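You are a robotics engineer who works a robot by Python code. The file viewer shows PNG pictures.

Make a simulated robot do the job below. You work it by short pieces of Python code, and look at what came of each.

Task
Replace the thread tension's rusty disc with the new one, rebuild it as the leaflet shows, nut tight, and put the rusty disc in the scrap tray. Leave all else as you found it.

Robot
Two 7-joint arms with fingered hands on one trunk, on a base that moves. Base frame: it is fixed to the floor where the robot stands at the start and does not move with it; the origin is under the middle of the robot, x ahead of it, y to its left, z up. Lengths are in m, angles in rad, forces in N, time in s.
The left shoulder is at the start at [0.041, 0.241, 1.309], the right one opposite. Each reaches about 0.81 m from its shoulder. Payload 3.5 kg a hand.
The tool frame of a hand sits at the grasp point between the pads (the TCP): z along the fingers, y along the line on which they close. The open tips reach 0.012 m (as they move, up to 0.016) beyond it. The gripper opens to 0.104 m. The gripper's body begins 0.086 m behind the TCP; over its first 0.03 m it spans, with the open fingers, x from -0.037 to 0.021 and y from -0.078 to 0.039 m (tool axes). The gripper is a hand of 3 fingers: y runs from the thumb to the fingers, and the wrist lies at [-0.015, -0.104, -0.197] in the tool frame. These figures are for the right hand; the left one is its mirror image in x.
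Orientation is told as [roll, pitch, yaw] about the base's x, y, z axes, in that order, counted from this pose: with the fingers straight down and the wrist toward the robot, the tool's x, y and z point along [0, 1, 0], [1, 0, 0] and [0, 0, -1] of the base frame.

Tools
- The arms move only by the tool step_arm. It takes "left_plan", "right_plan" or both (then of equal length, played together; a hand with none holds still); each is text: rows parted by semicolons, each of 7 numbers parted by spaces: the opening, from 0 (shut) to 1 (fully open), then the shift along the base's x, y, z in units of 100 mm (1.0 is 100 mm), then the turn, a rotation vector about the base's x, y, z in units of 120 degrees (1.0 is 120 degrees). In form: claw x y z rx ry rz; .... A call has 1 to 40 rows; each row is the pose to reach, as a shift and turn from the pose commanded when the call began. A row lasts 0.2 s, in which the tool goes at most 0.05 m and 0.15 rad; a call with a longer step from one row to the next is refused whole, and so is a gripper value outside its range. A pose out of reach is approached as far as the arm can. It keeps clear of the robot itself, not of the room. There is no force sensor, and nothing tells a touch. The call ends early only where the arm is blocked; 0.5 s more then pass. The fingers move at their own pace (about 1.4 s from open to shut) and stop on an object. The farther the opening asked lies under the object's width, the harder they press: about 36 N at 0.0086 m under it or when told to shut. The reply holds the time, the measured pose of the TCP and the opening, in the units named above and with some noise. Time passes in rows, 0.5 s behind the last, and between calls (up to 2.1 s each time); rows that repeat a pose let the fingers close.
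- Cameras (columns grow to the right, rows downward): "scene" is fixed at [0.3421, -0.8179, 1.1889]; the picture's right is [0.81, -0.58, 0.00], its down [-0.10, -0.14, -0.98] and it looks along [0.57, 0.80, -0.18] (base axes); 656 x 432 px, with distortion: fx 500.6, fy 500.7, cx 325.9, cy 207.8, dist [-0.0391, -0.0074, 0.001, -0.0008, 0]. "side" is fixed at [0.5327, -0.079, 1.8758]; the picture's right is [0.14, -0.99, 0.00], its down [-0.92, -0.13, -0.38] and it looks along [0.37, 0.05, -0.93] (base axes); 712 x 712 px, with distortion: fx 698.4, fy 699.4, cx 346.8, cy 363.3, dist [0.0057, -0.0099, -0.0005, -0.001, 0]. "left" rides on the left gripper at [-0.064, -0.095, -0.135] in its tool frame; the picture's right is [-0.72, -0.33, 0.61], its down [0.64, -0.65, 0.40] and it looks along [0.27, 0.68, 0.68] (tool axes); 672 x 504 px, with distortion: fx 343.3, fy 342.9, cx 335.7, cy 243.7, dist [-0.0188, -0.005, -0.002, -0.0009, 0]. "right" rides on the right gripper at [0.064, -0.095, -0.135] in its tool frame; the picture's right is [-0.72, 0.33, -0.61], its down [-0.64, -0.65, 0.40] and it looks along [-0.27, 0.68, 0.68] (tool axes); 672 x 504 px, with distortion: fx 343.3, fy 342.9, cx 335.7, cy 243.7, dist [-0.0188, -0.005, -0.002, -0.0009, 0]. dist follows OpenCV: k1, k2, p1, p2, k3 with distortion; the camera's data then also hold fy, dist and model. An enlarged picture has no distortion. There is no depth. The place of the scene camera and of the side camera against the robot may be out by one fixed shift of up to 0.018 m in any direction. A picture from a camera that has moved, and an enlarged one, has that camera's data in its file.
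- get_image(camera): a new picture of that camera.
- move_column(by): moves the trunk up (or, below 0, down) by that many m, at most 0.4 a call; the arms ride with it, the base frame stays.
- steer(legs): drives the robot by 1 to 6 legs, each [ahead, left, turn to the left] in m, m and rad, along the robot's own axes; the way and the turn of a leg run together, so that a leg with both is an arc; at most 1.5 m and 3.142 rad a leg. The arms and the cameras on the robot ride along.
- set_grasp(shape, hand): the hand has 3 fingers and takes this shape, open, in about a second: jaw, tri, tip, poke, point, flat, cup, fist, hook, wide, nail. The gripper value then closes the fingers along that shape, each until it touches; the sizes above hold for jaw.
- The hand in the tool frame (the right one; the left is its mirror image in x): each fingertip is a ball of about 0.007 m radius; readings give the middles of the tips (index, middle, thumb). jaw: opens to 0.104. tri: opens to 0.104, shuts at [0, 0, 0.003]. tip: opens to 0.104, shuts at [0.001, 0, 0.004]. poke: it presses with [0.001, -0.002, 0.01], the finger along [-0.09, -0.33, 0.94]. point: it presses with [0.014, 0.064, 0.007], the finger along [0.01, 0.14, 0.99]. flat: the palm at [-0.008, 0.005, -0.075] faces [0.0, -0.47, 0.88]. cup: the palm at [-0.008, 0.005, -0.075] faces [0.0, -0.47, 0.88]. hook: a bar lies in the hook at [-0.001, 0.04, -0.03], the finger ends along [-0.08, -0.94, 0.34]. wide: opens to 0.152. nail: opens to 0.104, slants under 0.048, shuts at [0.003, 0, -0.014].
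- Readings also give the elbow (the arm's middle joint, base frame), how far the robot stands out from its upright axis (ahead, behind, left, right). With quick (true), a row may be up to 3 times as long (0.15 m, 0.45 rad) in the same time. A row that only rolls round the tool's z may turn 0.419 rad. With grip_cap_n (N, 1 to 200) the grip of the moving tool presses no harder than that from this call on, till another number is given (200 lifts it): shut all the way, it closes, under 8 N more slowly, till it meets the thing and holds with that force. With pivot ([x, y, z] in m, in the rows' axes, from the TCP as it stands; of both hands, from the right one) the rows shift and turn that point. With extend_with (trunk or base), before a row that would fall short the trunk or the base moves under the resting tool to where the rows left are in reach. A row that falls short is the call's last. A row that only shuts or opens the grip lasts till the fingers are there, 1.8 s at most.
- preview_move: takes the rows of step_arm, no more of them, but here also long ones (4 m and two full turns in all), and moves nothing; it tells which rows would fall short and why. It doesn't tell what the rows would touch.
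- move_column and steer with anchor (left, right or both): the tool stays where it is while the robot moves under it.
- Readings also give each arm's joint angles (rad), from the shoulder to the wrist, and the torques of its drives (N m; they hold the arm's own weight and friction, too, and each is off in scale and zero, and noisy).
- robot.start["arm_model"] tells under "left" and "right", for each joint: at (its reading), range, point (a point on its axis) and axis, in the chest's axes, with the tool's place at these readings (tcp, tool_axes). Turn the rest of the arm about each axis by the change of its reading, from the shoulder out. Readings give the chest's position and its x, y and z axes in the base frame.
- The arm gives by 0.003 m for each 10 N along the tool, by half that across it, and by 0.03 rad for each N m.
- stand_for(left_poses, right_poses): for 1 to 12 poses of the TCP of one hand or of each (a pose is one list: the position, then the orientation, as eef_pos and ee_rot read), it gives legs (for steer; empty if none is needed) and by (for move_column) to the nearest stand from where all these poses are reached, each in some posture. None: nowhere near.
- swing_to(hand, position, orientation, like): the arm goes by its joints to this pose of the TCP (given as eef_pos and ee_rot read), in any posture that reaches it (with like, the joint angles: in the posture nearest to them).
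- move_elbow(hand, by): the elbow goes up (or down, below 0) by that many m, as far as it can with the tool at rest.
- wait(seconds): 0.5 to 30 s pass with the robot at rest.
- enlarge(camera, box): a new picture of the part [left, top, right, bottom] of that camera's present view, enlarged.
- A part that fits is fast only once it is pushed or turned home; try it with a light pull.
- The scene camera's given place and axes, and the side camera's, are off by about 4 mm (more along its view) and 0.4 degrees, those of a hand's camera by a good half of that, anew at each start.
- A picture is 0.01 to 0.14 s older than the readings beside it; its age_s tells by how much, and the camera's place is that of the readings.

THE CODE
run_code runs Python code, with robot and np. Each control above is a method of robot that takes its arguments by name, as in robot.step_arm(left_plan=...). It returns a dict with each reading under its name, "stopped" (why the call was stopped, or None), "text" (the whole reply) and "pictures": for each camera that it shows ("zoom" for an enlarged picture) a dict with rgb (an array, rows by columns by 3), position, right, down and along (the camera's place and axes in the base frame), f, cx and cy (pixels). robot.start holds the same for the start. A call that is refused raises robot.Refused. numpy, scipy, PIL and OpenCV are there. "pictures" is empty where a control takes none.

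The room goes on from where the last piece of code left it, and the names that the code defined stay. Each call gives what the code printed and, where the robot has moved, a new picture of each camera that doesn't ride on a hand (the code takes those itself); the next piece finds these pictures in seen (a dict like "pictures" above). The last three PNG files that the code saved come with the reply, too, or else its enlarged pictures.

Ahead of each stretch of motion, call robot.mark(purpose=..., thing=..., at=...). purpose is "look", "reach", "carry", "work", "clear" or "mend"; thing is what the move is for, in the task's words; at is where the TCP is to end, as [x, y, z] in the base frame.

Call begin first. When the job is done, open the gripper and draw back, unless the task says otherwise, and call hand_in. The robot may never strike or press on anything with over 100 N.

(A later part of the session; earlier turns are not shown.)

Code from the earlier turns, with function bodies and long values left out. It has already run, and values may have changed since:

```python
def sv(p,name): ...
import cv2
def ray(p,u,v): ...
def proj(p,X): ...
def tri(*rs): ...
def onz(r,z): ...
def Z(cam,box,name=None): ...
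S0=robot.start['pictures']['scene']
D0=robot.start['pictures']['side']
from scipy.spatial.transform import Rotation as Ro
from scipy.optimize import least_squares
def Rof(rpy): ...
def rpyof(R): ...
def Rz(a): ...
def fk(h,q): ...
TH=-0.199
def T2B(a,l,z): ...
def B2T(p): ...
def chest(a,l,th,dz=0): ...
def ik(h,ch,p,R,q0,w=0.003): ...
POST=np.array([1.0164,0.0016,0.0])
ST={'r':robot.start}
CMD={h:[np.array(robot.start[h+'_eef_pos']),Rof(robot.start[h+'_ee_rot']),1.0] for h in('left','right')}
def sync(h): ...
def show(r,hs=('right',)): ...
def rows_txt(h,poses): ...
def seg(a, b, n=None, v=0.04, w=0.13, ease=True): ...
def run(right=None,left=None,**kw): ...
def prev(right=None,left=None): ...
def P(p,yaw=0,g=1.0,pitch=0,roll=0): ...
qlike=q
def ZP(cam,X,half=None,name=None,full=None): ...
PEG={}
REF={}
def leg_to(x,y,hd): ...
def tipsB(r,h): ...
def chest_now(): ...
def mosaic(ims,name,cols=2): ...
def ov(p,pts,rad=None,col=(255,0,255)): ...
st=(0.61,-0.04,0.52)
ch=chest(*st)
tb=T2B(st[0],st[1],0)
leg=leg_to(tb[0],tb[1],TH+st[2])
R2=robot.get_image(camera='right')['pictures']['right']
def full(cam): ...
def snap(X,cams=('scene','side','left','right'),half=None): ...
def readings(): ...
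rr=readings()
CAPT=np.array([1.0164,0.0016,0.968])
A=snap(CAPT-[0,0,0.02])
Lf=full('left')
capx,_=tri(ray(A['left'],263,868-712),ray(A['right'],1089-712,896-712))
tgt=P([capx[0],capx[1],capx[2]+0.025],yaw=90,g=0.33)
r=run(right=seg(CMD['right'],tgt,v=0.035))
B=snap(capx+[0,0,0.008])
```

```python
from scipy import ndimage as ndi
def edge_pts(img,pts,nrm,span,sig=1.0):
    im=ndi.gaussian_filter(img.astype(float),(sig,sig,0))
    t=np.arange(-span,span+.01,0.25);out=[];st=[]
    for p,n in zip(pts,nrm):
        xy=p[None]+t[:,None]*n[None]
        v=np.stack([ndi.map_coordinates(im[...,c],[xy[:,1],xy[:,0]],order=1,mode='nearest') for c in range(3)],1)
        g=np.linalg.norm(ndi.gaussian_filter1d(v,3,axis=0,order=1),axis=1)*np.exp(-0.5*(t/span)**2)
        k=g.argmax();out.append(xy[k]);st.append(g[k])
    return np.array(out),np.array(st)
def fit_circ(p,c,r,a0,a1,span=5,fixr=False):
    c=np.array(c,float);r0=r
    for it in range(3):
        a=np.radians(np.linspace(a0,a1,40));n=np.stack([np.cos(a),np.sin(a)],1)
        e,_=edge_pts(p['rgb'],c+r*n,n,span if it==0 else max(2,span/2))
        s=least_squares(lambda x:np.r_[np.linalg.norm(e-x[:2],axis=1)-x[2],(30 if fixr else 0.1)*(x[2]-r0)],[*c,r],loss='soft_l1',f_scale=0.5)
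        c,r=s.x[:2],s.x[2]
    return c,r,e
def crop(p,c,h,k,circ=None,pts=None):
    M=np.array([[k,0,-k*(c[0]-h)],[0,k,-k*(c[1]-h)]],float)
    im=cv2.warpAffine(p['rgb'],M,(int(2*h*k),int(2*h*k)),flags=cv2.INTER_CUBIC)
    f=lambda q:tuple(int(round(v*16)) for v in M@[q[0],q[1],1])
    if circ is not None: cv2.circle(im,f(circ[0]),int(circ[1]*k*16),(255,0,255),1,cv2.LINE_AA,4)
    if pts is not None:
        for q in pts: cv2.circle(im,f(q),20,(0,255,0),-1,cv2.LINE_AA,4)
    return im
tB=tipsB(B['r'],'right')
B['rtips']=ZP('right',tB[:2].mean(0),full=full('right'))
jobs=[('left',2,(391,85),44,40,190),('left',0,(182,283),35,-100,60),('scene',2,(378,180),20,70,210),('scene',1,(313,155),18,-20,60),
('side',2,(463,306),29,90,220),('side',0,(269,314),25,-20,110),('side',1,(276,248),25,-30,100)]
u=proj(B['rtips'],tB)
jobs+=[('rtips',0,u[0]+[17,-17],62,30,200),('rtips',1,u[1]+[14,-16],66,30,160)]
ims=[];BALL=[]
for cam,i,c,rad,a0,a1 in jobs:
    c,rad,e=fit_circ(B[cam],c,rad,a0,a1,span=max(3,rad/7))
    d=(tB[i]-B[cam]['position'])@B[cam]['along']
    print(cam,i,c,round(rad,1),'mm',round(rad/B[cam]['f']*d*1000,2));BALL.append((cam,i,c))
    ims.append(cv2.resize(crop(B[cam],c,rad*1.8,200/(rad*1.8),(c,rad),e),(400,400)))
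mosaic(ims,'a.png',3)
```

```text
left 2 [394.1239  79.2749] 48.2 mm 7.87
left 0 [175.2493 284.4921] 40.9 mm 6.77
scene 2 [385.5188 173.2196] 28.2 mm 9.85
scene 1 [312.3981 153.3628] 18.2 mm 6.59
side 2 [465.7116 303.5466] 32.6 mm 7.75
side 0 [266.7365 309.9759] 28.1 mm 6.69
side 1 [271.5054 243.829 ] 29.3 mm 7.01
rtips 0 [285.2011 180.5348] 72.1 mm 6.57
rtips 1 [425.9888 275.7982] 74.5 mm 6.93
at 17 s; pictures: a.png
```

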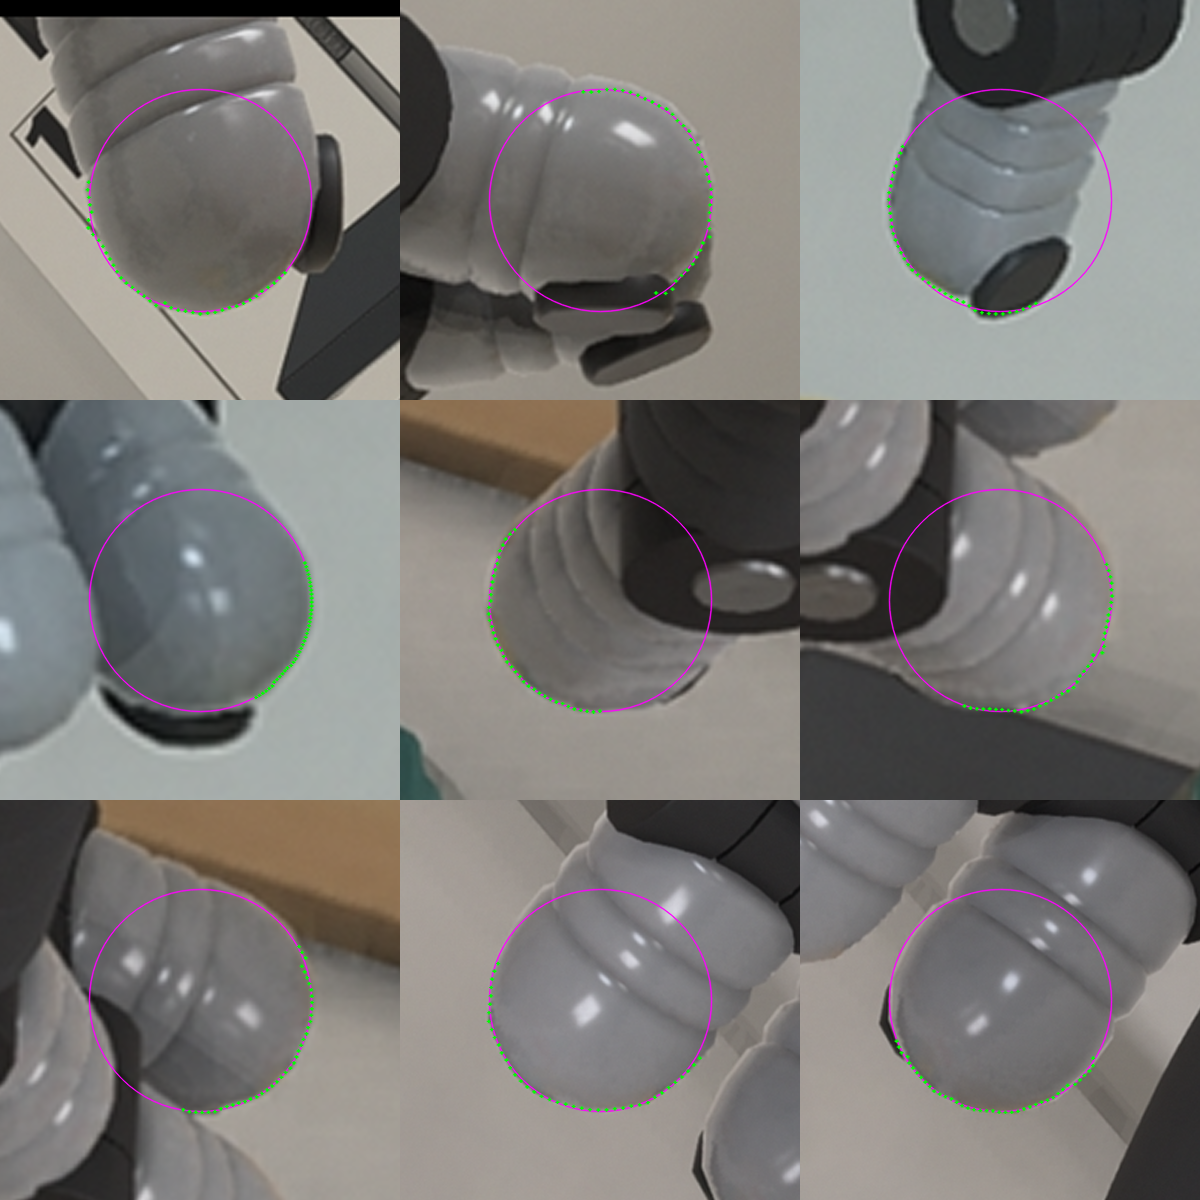

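```python
print(rr['text'],rr['taken'])
r=robot.wait(seconds=0.5);ST['r']=r;show(r,('left','right'));print(r['chest position'],r['chest axes'],r['robot x, y, heading'])
B2=snap(capx+[0,0,0.008]);B2['r']=r
for c in('left','right'): print(B[c]['position'],B2[c]['position'],B[c]['along'],B2[c]['along'],A[c]['position'])
mosaic([ov(B2[c],tipsB(r,'right'),0.007) for c in('scene','side','left','right')],'a.png')
```

```text
taken 
t 17.3 stopped None
left pos [0.8167, 0.1053, 0.9092] cmd [0.8165 0.1054 0.909 ] rot [0.002, -0.867, 0.005] w 0.0903 
  tips [[-0.0068, 0.0505, 0.0039], [0.011, 0.0519, 0.004], [-0.0003, -0.0526, 0.0033]] 
  q [-0.728, 0.3, -0.148, 2.032, 0.002, 0.309, 0.098] tq [-1.74, 1.99, -0.26, 4.4, 0.23, 0.97, 0.0] elbowT [0.32  0.172 1.084]
right pos [1.0113, 0.0026, 0.9925] cmd [1.0121 0.0017 0.9937] rot [0.003, -0.002, 1.567] w 0.0318 
  tips [[0.009, 0.0244, 0.0045], [-0.0088, 0.024, 0.0045], [-0.0004, -0.0248, 0.0027]] 
  q [1.126, 0.391, -1.286, 1.639, 1.176, -1.026, -0.105] tq [13.26, 0.64, 5.25, 2.75, 0.23, 0.72, 0.02] elbowT [ 1.03  -0.179  1.175]
[0.6077, -0.1507, 1.3092] [[0.9475, 0.314, -0.0599], [-0.3146, 0.9492, 0.0], [0.0568, 0.0188, 0.9982]] [0.59, -0.1605, 0.316]
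[0.6519 0.0392 0.9244] [0.652  0.0394 0.9243] [0.9577 0.2761 0.0813] [0.9577 0.2759 0.0813] [0.6518 0.0395 0.9242]
[ 0.9477 -0.0922  1.1281] [ 0.9477 -0.0923  1.1283] [ 0.2708  0.6837 -0.6776] [ 0.2714  0.6838 -0.6773] [ 0.964  -0.1633  1.2646]
at 17 s; pictures: scene, side, a.png
```

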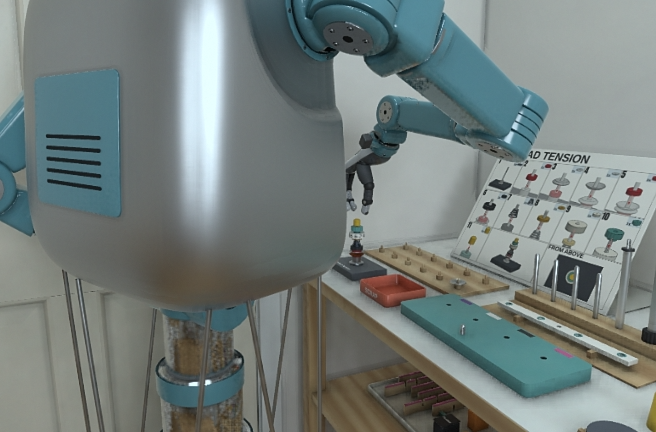

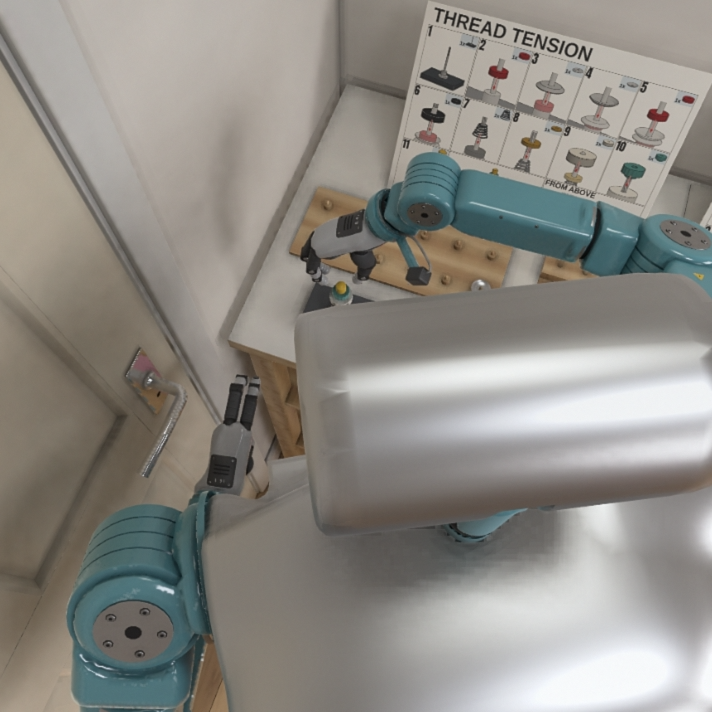

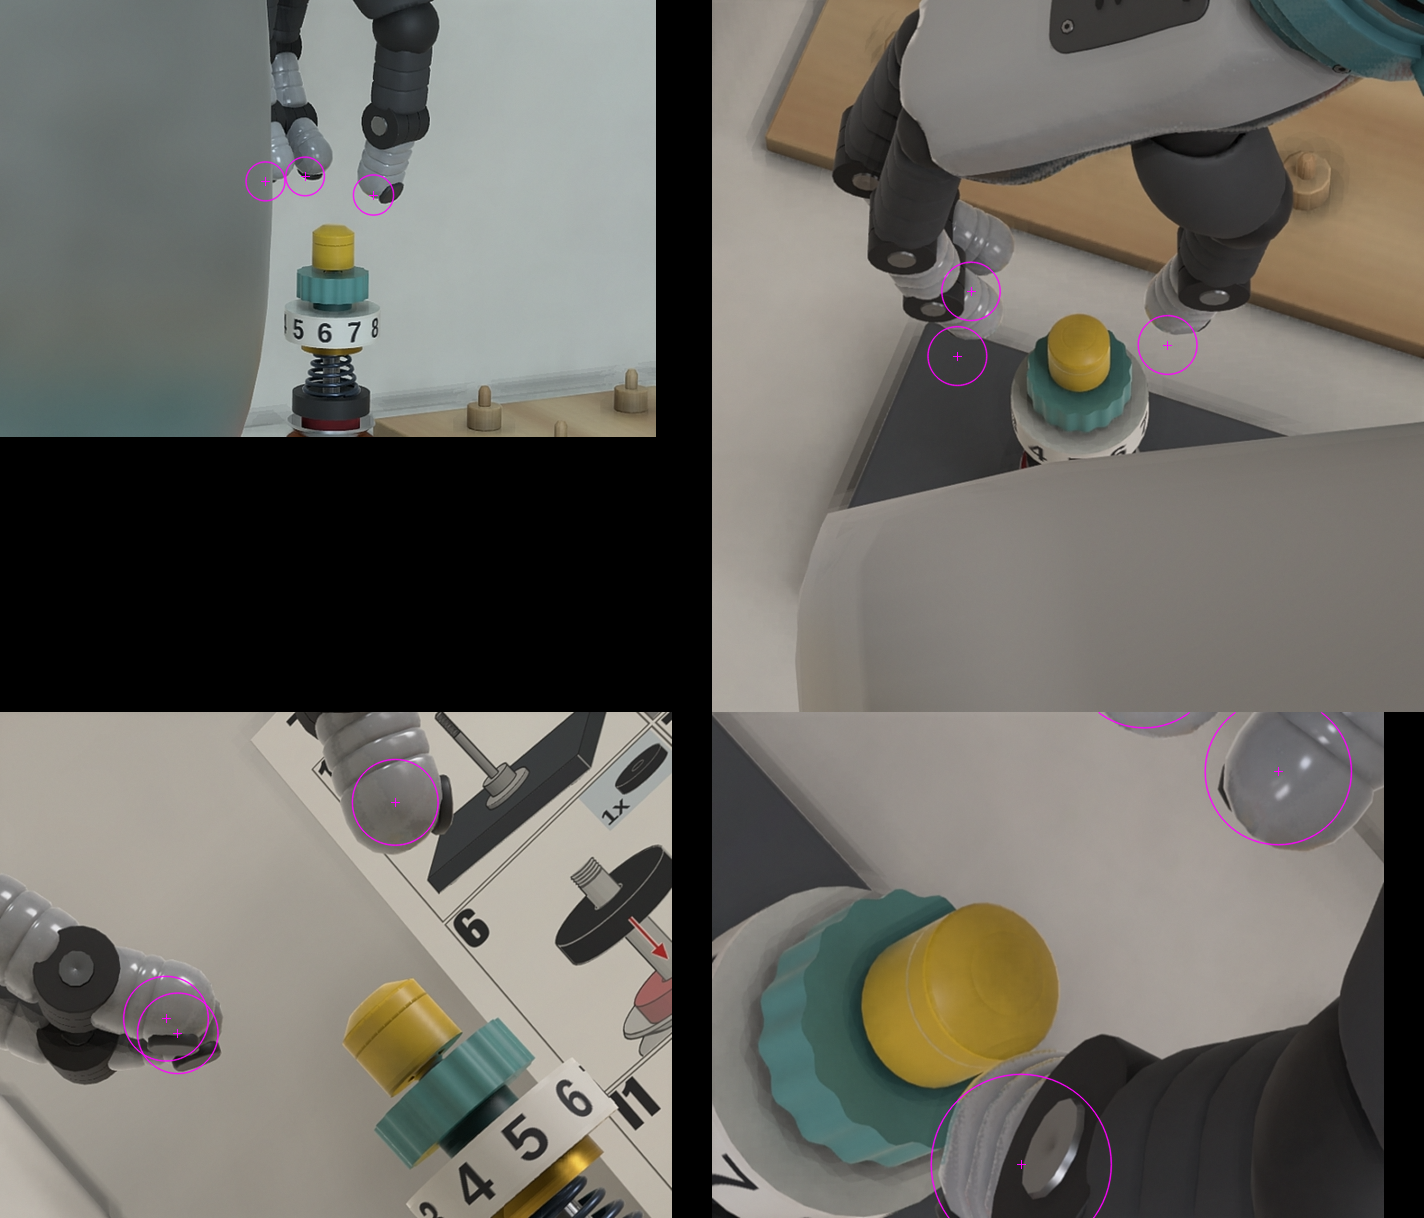

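```python
tB=tipsB(B2['r'],'right')
B2['rtips']=ZP('right',tB[:2].mean(0),full=full('right'))
u=proj(B2['rtips'],tB)
jobs=[('left',2,(391,92),48,40,190),('left',0,(180,287),41,-100,40),('scene',2,(381,180),22.5,100,210),('scene',1,(313,156),18.5,-20,60),
('side',2,(464,302),32,90,220),('side',0,(264,311),28,-20,110),('side',1,(272,246),29,-30,100),('rtips',0,u[0]+[17,8],72,30,200),('rtips',1,u[1]+[20,4],73,30,130)]
ims=[];BALL=[]
for cam,i,c,rad,a0,a1 in jobs:
    c,rad,e=fit_circ(B2[cam],c,rad,a0,a1,span=max(3,rad/7),fixr=(cam=='scene'))
    d=(tB[i]-B2[cam]['position'])@B2[cam]['along']
    print(cam,i,c,round(rad,1),'mm',round(rad/B2[cam]['f']*d*1000,2));BALL.append(('right' if cam=='rtips' else cam,B2[cam],tB[i],c))
    ims.append(cv2.resize(crop(B2[cam],c,rad*1.8,150/(rad*1.8),(c,rad),e),(300,300)))
mosaic(ims,'a.png',5)
def ymask(p,X,rad=0.016):
    im=p['rgb'].astype(float);m=(im[...,0]-im[...,2]>0.45*im[...,0])&(im[...,1]>0.68*im[...,0])&(im[...,0]>55)
    u,v=proj(p,X)[0];d=(X-p['position'])@p['along'];yy,xx=np.mgrid[:m.shape[0],:m.shape[1]]
    m&=np.hypot(xx-u,yy-v)<rad*p['f']/d
    m=ndi.binary_opening(m,iterations=2);lab,n=ndi.label(m);k=np.argmax(ndi.sum(m,lab,range(1,n+1)))+1
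    return lab==k
capc=capx-[0,0,0.007]
CV=[('scene',A['scene']),('side',A['side']),('left',A['left']),('right',A['right']),('scene',B2['scene']),('side',B2['side']),('left',B2['left']),('right',B2['right']),('left',REF['L0']),('right',REF['R0'])]
CM=[];ims=[]
for c,p in CV:
    m=ymask(p,capc+([0.004,0,0.006] if c in('scene','side') else 0),0.02);CM.append(m);yy,xx=np.nonzero(m)
    im=p['rgb'].copy();im[m^ndi.binary_erosion(m)]=(255,0,255)
    ims.append(cv2.resize(crop({'rgb':im},(xx.mean(),yy.mean()),np.sqrt(m.sum()),150/np.sqrt(m.sum())),(300,300)))
mosaic(ims,'b.png',5)
mosaic([REF['base','scene'],REF['base','side'],REF['L0'],REF['R0']],'c.png')
```

```text
left 2 [389.9168  93.8421] 47.4 mm 7.73
left 0 [173.5516 291.0087] 42.2 mm 6.98
scene 2 [379.4025 175.7569] 22.5 mm 7.83
scene 1 [313.5134 155.4141] 18.5 mm 6.7
side 2 [464.3985 302.3458] 31.7 mm 7.54
side 0 [263.4451 311.9943] 27.0 mm 6.43
side 1 [270.9182 244.2395] 30.5 mm 7.32
rtips 0 [287.3976 206.4165] 71.7 mm 6.68
rtips 1 [423.6781 311.6948] 78.4 mm 7.48
at 17 s; pictures: a.png, b.png, c.png
```

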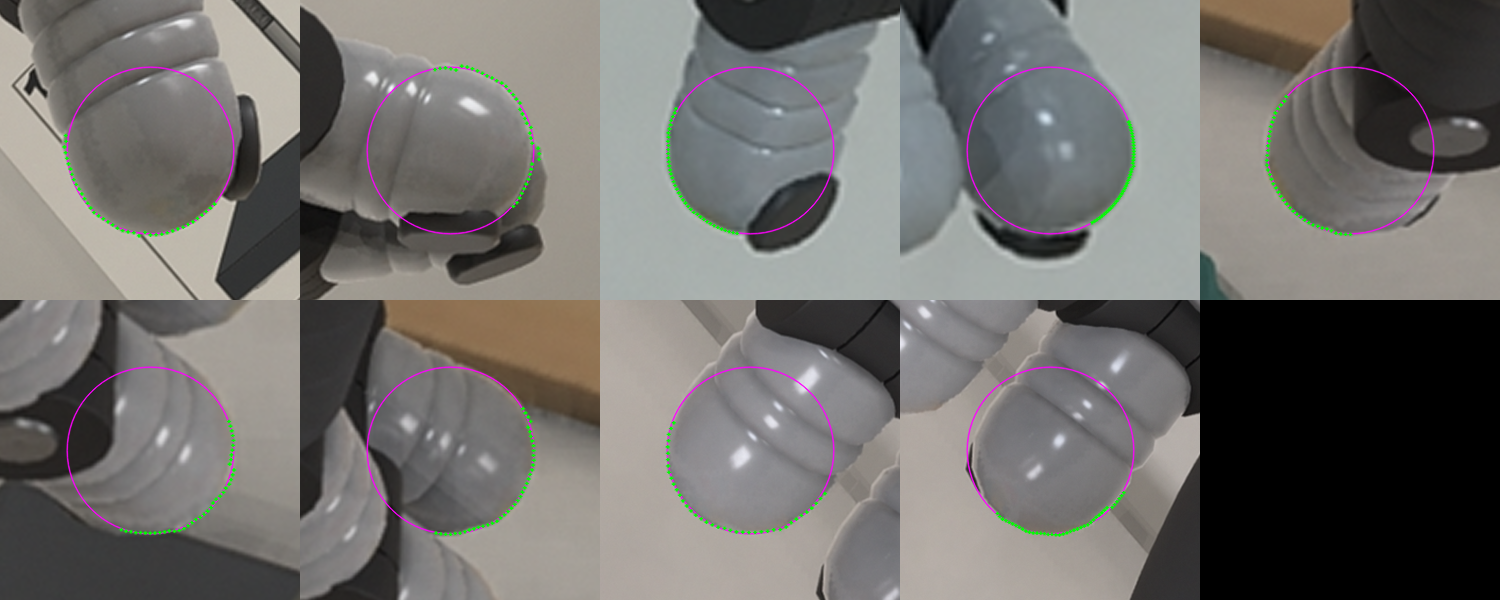

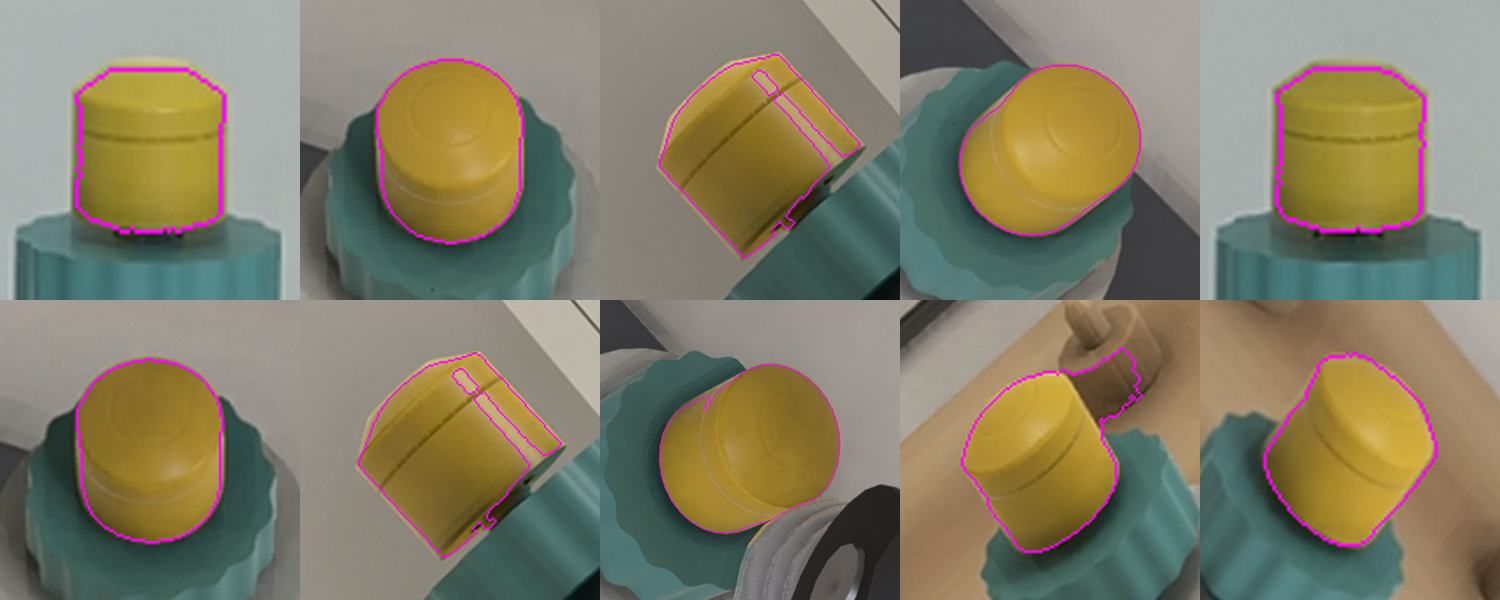

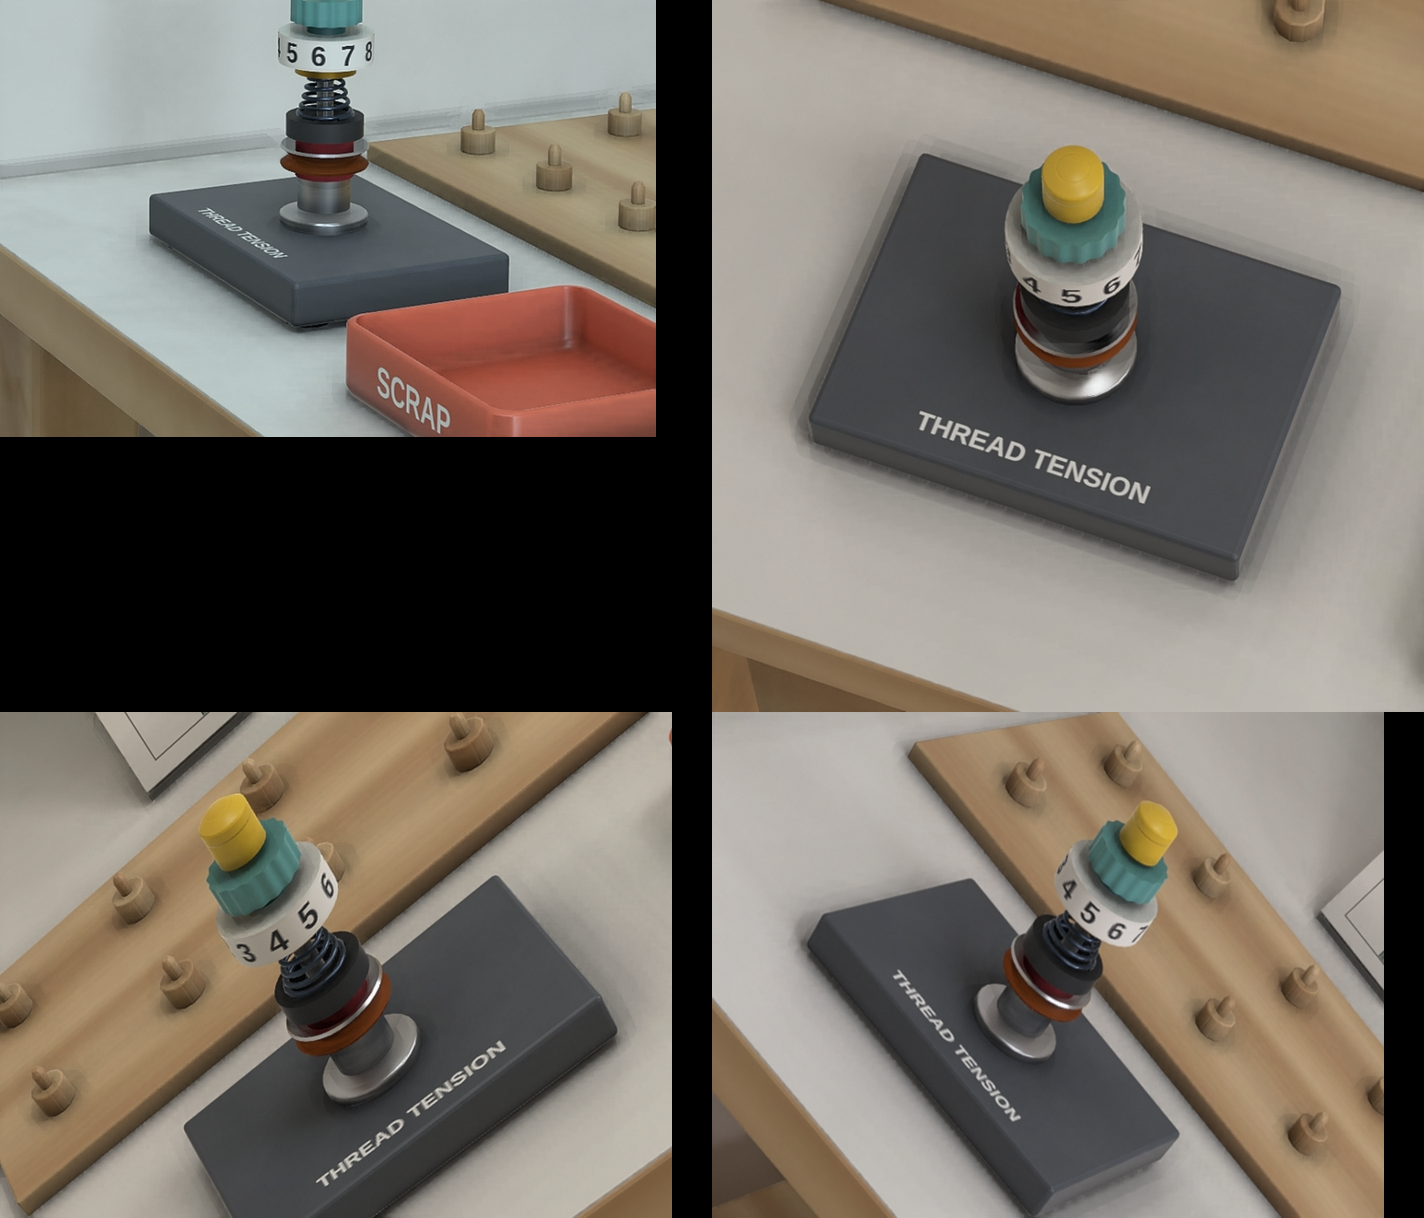

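```python
CAMS=['scene','side','left','right']
OFF={c:np.zeros(6) for c in CAMS}   # in each camera's own axes: shift, turn
def cor(p,c,off=None):
    o=(off or OFF)[c];Rm=np.stack([p['right'],p['down'],p['along']],1)
    u_,_,v_=np.linalg.svd(Rm);Rm=u_@v_
    R2_=Rm@Ro.from_rotvec(o[3:]).as_matrix()
    q=dict(p);q['position']=np.array(p['position'])+Rm@o[:3];q['right'],q['down'],q['along']=R2_.T
    return q
def pj(p,X):
    X=np.atleast_2d(X)-p['position'];z=X@p['along']
    return np.stack([p['cx']+p['f']*(X@p['right'])/z,p['cy']+p['f']*(X@p['down'])/z],1)
ang=np.linspace(0,2*np.pi,72,endpoint=False);CIRC=np.stack([np.cos(ang),np.sin(ang),0*ang],1)
def rev(c,prof): return np.concatenate([np.array(c)+r*CIRC+[0,0,z] for r,z in prof])
a2=np.linspace(0,2*np.pi,24,endpoint=False);DIRS=np.stack([np.cos(a2),np.sin(a2)],1)
def supp(m):
    yy,xx=np.nonzero(m^ndi.binary_erosion(m));return (np.stack([xx,yy],1)@DIRS.T).max(0)+0.8
CAPOBS=[(c,p,supp(m)) for k,((c,p),m) in enumerate(zip(CV,CM)) if k!=8]
PTS={'FL':[('scene',REF['base','scene'],150,195),('side',REF['base','side'],99,417),('right',REF['R0'],110,202),('right',A['right'],221,35)],
'FR':[('scene',REF['base','scene'],294,283),('side',REF['base','side'],527,557),('right',REF['R0'],335,473),('left',REF['L0'],600,284)],
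'BR':[('scene',REF['base','scene'],509,256),('side',REF['base','side'],628,289),('right',REF['R0'],466,422),('left',REF['L0'],497,164)],
'BL':[('side',REF['base','side'],210,154),('right',REF['R0'],261,167),('left',REF['L0'],185,412),('right',A['right'],498,311)],
'n1':[('scene',REF['base','scene'],478,111),('left',REF['L0'],41,357),('right',REF['R0'],327,49)],
'n2':[('scene',REF['base','scene'],554,145),('left',REF['L0'],171,246),('side',A['side'],390,54)],
'n3':[('scene',REF['base','scene'],638,182),('right',REF['R0'],517,287),('side',A['side'],590,117)]}
def solveBA():
    names=list(PTS)
    X0=[tri(*[ray(cor(p,c),u,v) for c,p,u,v in PTS[n]])[0] for n in names]
    x0=np.r_[np.concatenate([OFF[c] for c in CAMS]),np.zeros(3),capx,0.0075,0.0125,0.0025,0.004,np.concatenate(X0)]
    def f(x):
        off={c:x[6*i:6*i+6] for i,c in enumerate(CAMS)};sh=x[24:27];res=[]
        for c,b in(('scene',S0),('side',D0)):
            Rm=np.stack([b['right'],b['down'],b['along']],1)
            res+=[(off[c][:3]-Rm.T@sh)/[.003,.003,.005],off[c][3:]/0.005]
        for c in('left','right'): res+=[off[c][:3]/.002,off[c][3:]/0.003]
        res.append(sh/0.01)
        cc=x[27:30];r,h,hc,rt=x[30:34]
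        Xc=rev(cc,[(rt,0),(r,-hc),(r,-hc-h)])
        for c,p,s in CAPOBS:
            d=(cc-p['position'])@p['along'];k=p['f']/d/1000
            res.append(((pj(cor(p,c,off),Xc)@DIRS.T).max(0)-s)/k/0.6)
        for c,p,X,uv in BALL:
            k=p['f']/((X-p['position'])@p['along'])/1000
            res.append((pj(cor(p,c,off),X)[0]-uv)/k/0.7)
        for i,n in enumerate(names):
            X=x[34+3*i:37+3*i]
            for c,p,u,v in PTS[n]:
                k=p['f']/((X-p['position'])@p['along'])/1000
                res.append((pj(cor(p,c,off),X)[0]-[u,v])/k/0.7)
        return np.concatenate(res)
    s=least_squares(f,x0,x_scale=0.001,loss='soft_l1',f_scale=2.0)
    for i,c in enumerate(CAMS): OFF[c]=s.x[6*i:6*i+6];print(c,OFF[c]*1000)
    cov=np.linalg.inv(s.jac.T@s.jac)
    print('cap',s.x[27:34],'sd',np.sqrt(np.diag(cov))[27:30],'rms',np.sqrt(np.mean(s.fun**2)))
    for i,n in enumerate(names): print(n,s.x[34+3*i:37+3*i])
    return s
s=solveBA();CAPX=s.x[27:30].copy()
for c,p,X,uv in BALL: print(c,(pj(cor(p,c),X)[0]-uv)/(p['f']/((X-p['position'])@p['along'])/1000))
def rect(p,c,X,w=30,hup=25,hdn=25,k=10,flat=False,marks=True):
    q=cor(p,c);X=np.array(X,float);d=X-q['position'];d[2]=0;d/=np.linalg.norm(d);h=np.array([d[1],-d[0],0]);up=d if flat else np.array([0,0,1.])
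    if flat: h=np.array([0,-1.,0]);up=np.array([1.,0,0])
    Wd,Hd=int(2*w*k),int((hup+hdn)*k)
    gx,gy=np.meshgrid((np.arange(Wd)/k-w)/1000,(hup-np.arange(Hd)/k)/1000)
    uv=pj(q,(X+gx[...,None]*h+gy[...,None]*up).reshape(-1,3)).reshape(Hd,Wd,2).astype(np.float32)
    im=cv2.remap(p['rgb'],uv[...,0],uv[...,1],cv2.INTER_CUBIC)
    if marks:
        for y in range(0,Hd,8): im[y:y+2,int(w*k)]=(255,0,255)
        if flat:
            for x in range(0,Wd,8): im[int(hup*k),x:x+2]=(255,0,255)
        else:
            z0=X[2]*1000
            for z in range(int(z0-hdn)+1,int(z0+hup)+1):
                y=int(round((hup-(z-z0))*k));L=14 if z%5==0 else 6
                if 0<=y<Hd:
                    im[y,:L]=(255,0,255);im[y,-L:]=(255,0,255)
                    if z%5==0: cv2.putText(im,str(z),(16,y+4),cv2.FONT_HERSHEY_SIMPLEX,0.4,(0,0,200),1,cv2.LINE_AA)
        cv2.putText(im,c+' h=(%.2f,%.2f)'%(h[0],h[1]),(55,14),cv2.FONT_HERSHEY_SIMPLEX,0.45,(200,0,0),1,cv2.LINE_AA)
    return im
Xm=np.r_[CAPX[:2],0.92]
Lf=full('left');pl_=ZP('left',Xm,half=70,full=Lf)
mosaic([rect(pl_,'left',Xm,30,55,55),rect(REF['post','scene'],'scene',Xm,30,55,55)],'a.png')
```

```text
scene [-3.4226  6.2893 -4.05   -0.8254  0.2655 -0.5675]
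side [-0.0134  8.1669  6.8195 -1.4919 -3.7458  2.0132]
left [-1.5757  0.8507 -3.1934 -4.6679  1.1665  2.4415]
right [-1.487  -0.9636 -3.1797 -0.6906  0.7657  1.4598]
cap [1.0108 0.0028 0.9669 0.0074 0.0123 0.0018 0.0045] sd [0.0004 0.0003 0.0006] rms 0.5521276769220504
FL [0.982  0.0695 0.8655]
FR [ 0.9583 -0.0459  0.8661]
BR [ 1.0402 -0.0635  0.865 ]
BL [1.0641 0.0523 0.8658]
n1 [1.1466 0.071  0.873 ]
n2 [1.1355 0.0142 0.873 ]
n3 [ 1.1242 -0.0422  0.8727]
left [ 0.8578 -2.2415]
left [-0.9061  0.7489]
scene [ 0.6206 -0.5875]
scene [-0.3243  0.3157]
side [ 1.412  -0.4978]
side [-1.1457 -0.0182]
side [0.3127 0.6653]
right [-0.1901 -0.6998]
right [-0.5738  0.3714]
at 17 s; pictures: a.png
```

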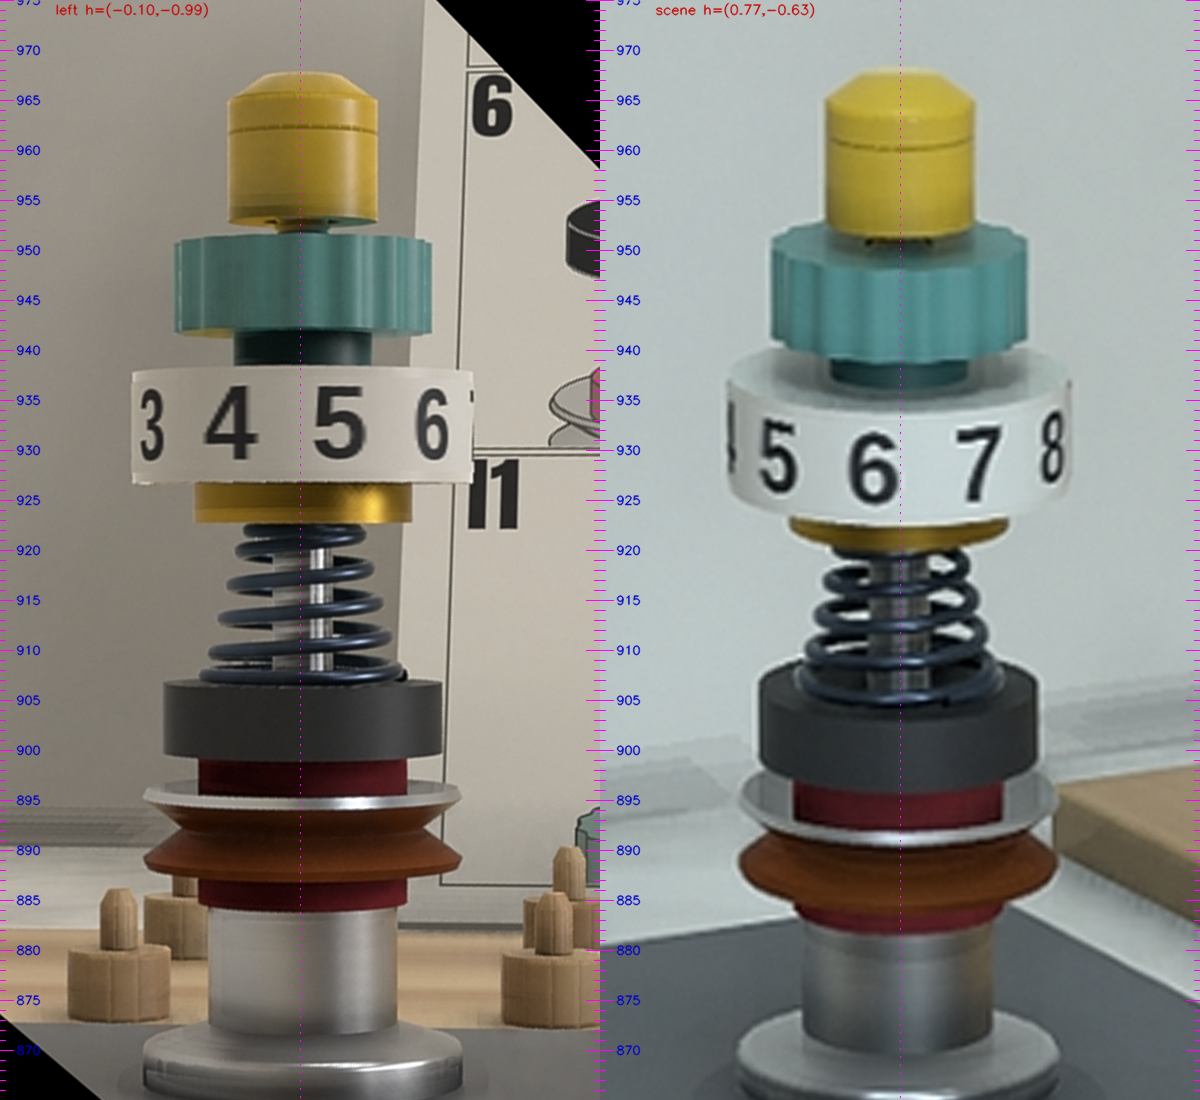

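```python
AX=np.array([1.0108,0.0028])
BIAS={'right':np.zeros(3),'left':np.zeros(3)}
def upd_bias(h='right'): BIAS[h]=CMD[h][0]-np.array(ST['r'][h+'_eef_pos']);return BIAS[h]
def Q(p,yaw=90,g=None,h='right',**k): return P(np.array(p,float)+BIAS[h],yaw,CMD[h][2] if g is None else g,**k)
def hold(g,h='right'): return [[CMD[h][0].copy(),CMD[h][1].copy(),g]]
def view(X,name='a.png',cams=('left','scene'),w=30,hup=25,hdn=25,k=10,extra=()):
    sn=snap(np.array(X,float)+[0,0,(hup-hdn)/2000],cams=tuple(cams)+tuple(extra))
    ims=[rect(sn[c],c,X,w,hup,hdn,k) for c in cams]+[sn[c] for c in extra]
    mosaic(ims,name,2);sn['r']=ST['r'];return sn
upd_bias()
robot.mark(purpose='reach',thing='cap of the thread tension',at=[*AX,0.965])
r=run(right=seg(CMD['right'],Q([*AX,0.965]),n=3));show(r)
r=run(right=hold(0.0),grip_cap_n=18);show(r)
V=view([*AX,0.96],extra=('side','right'))
```

```text
t 18.4 stopped None
right pos [1.0102, 0.0003, 0.9635] cmd [1.0116 0.0019 0.9662] rot [0.001, -0.001, 1.567] w 0.0333 
  tips [[0.009, 0.0244, 0.0045], [-0.0088, 0.024, 0.0045], [-0.0004, -0.0248, 0.0027]] 
  q [1.075, 0.386, -1.306, 1.604, 1.143, -0.976, -0.134] tq [12.8, 0.2, 5.17, 3.25, 0.15, 0.79, 0.05] elbowT [ 1.024 -0.176  1.16 ]
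t 20.4 stopped None
right pos [1.0089, -0.0003, 0.9628] cmd [1.0116 0.0019 0.9662] rot [0.003, -0.002, 1.567] w 0.0093 
  tips [[0.0088, 0.0102, 0.004], [-0.0089, 0.013, 0.0026], [-0.0001, -0.0108, 0.0016]] 
  q [1.075, 0.387, -1.306, 1.606, 1.145, -0.974, -0.134] tq [13.82, 0.62, 6.29, 2.86, -0.23, 1.19, -0.04] elbowT [ 1.022 -0.179  1.162]
at 21 s; pictures: scene, side, a.png
```

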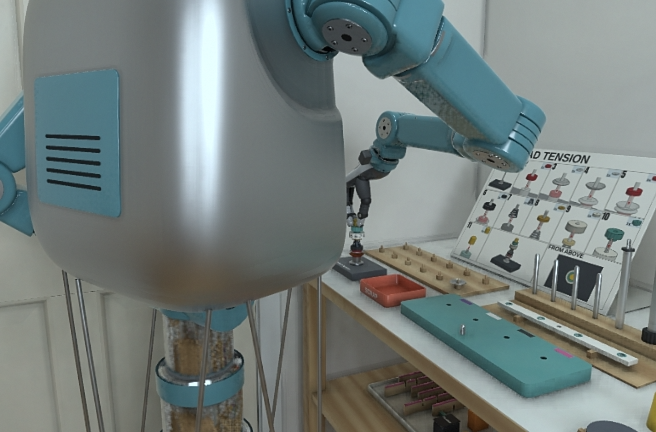

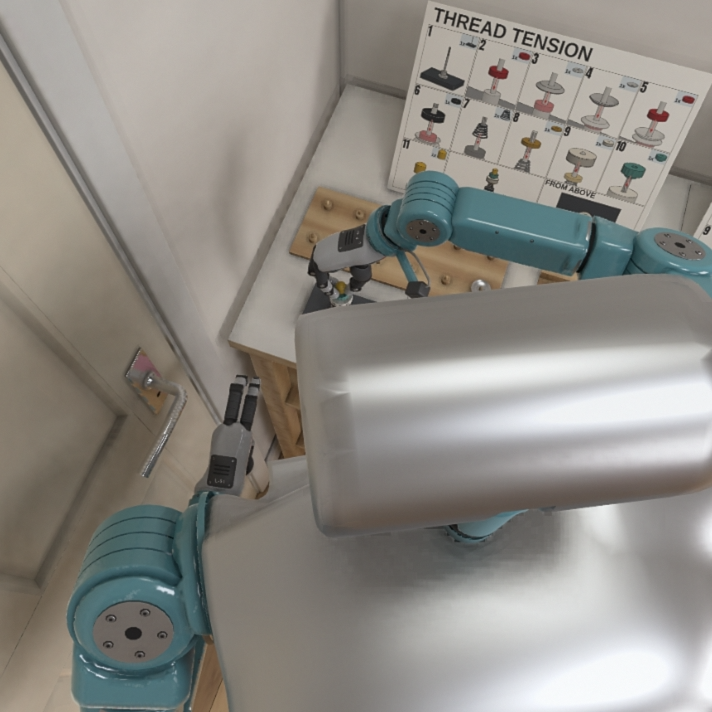

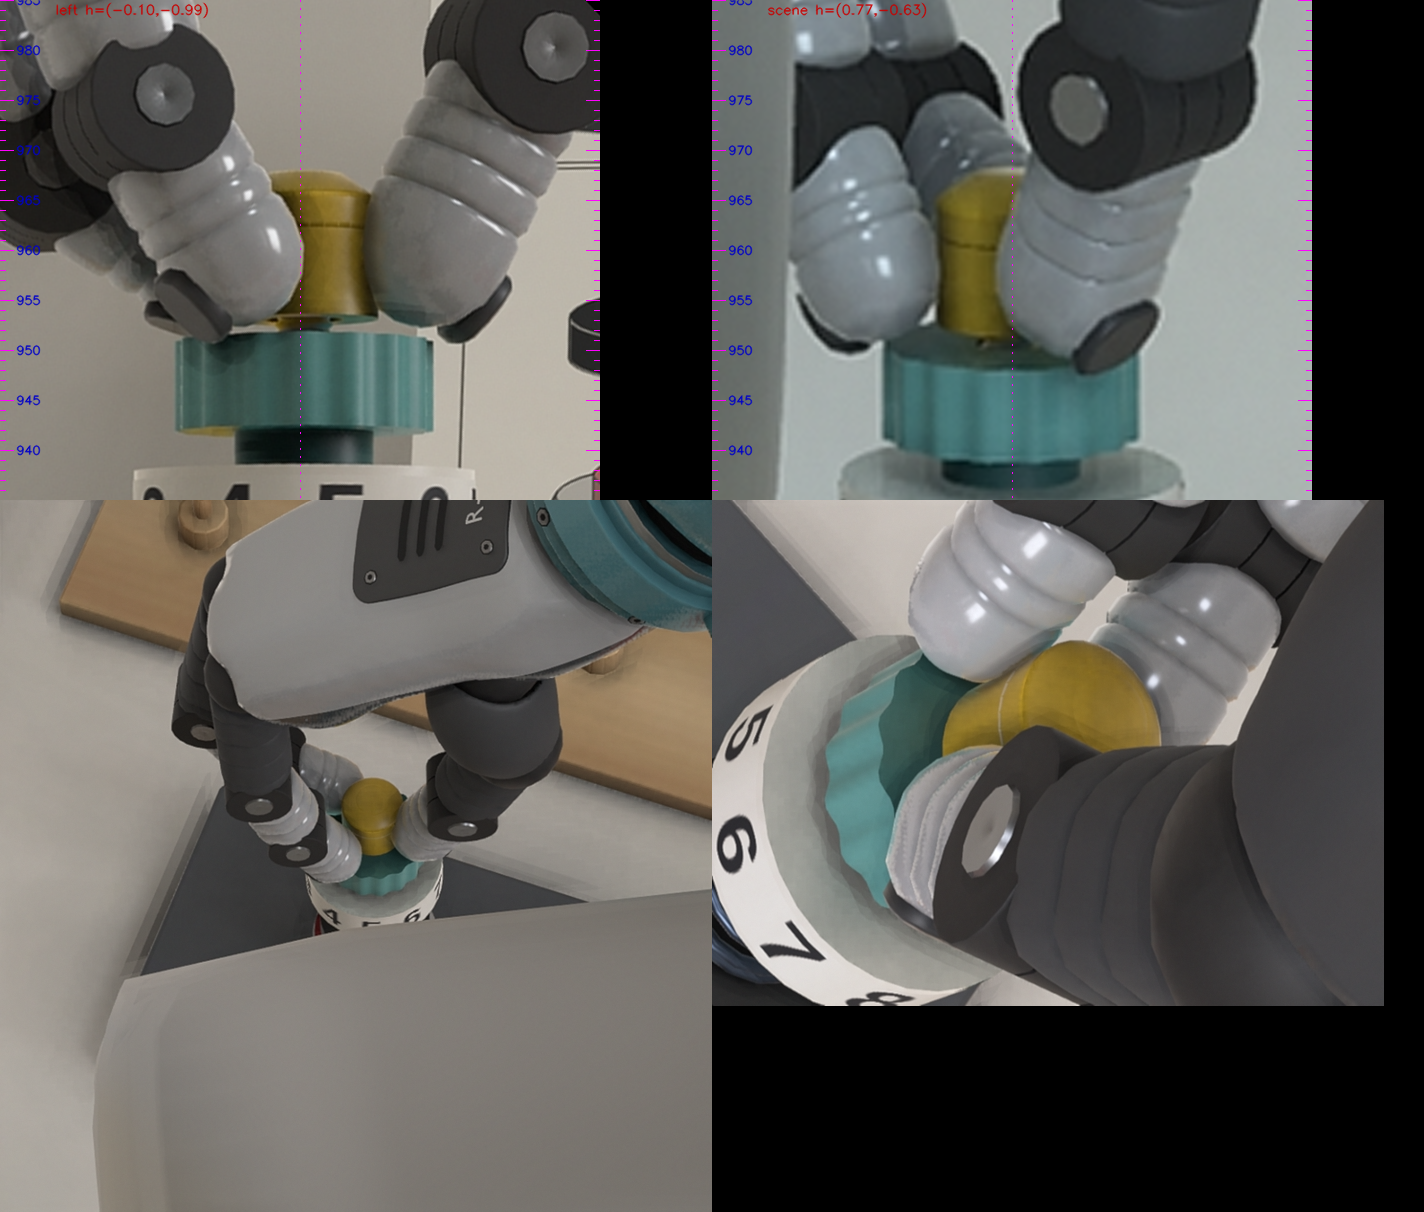

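```python
def mv(d,n=None,g=None,h='right',yaw=0,**k):
    a=CMD[h];b=[a[0]+np.array(d,float),Rz(np.radians(yaw))@a[1],a[2] if g is None else g]
    return seg(a,b,n=n,**k)
robot.mark(purpose='work',thing='cap of the thread tension (pull off)',at=[*AX,0.972])
r=run(right=mv([0,0,0.008],n=3,ease=False));show(r)
V=view([*AX,0.955],hup=30,hdn=35)
```

```text
t 21.8 stopped None
right pos [1.0095, 0.0008, 0.9722] cmd [1.0116 0.0019 0.9742] rot [0.001, -0.002, 1.567] w 0.0069 
  tips [[0.0083, 0.005, 0.0032], [-0.0087, 0.0126, 0.0026], [-0.001, -0.0093, 0.0014]] 
  q [1.089, 0.391, -1.297, 1.62, 1.15, -0.993, -0.124] tq [13.37, -0.18, 5.15, 3.02, 0.2, 0.68, 0.0] elbowT [ 1.026 -0.179  1.167]
at 22 s; pictures: scene, side, a.png
```

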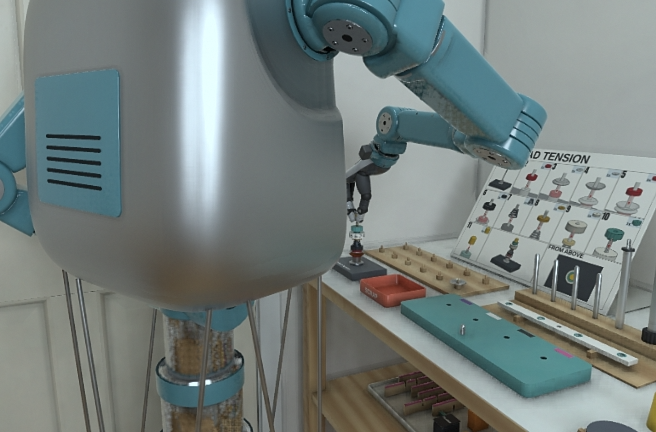

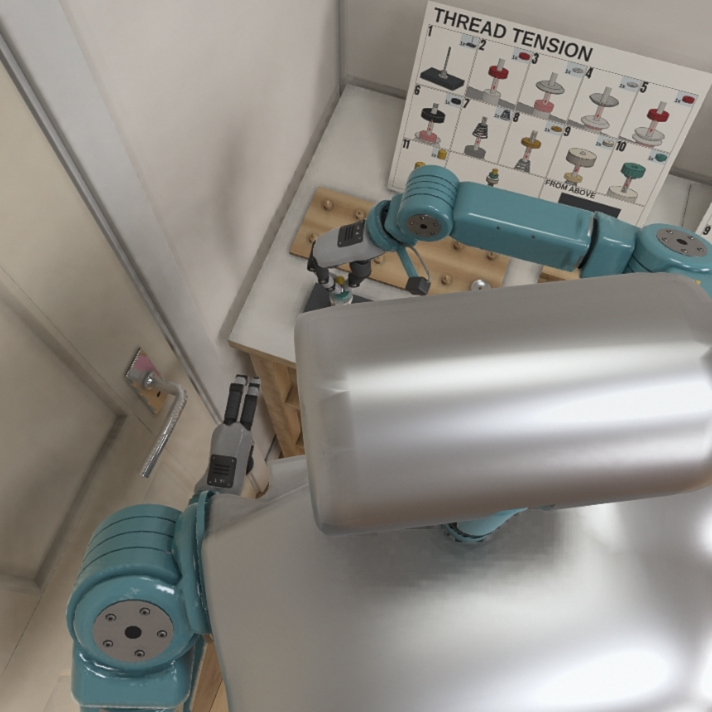

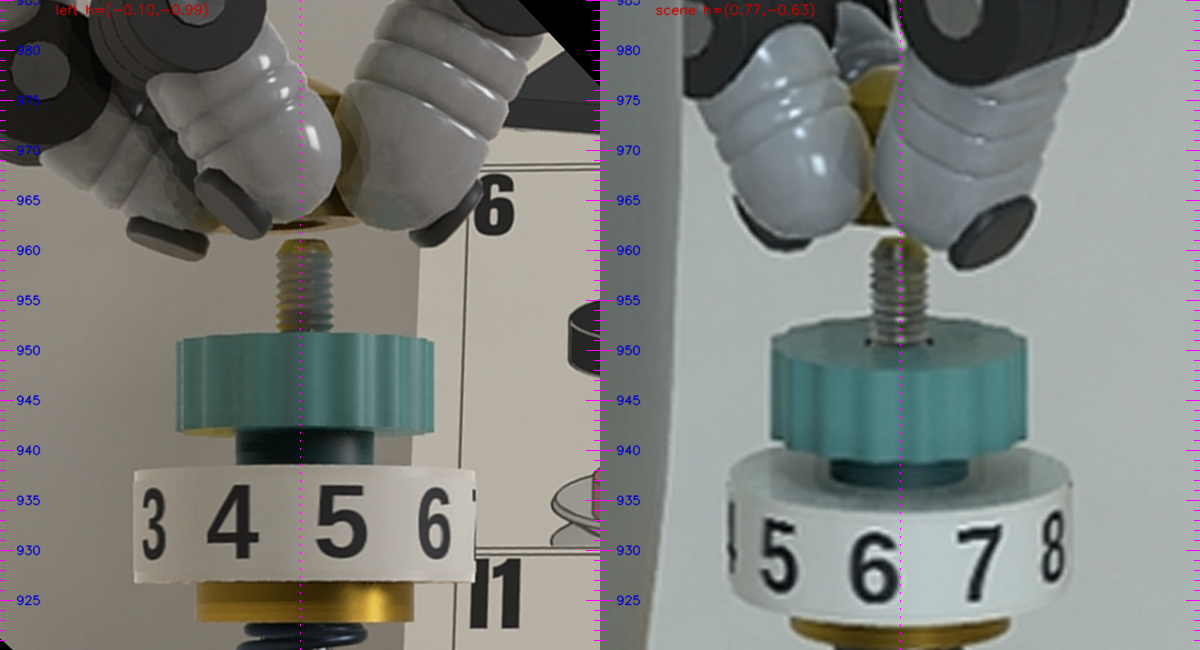

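```python
V=snap(np.r_[AX,0.968])
mosaic([V['side'],V['right'],rect(V['left'],'left',[*AX,0.968],20,18,18,16),rect(V['scene'],'scene',[*AX,0.968],20,18,18,16)],'a.png')
```

```text
at 22 s; pictures: a.png
```

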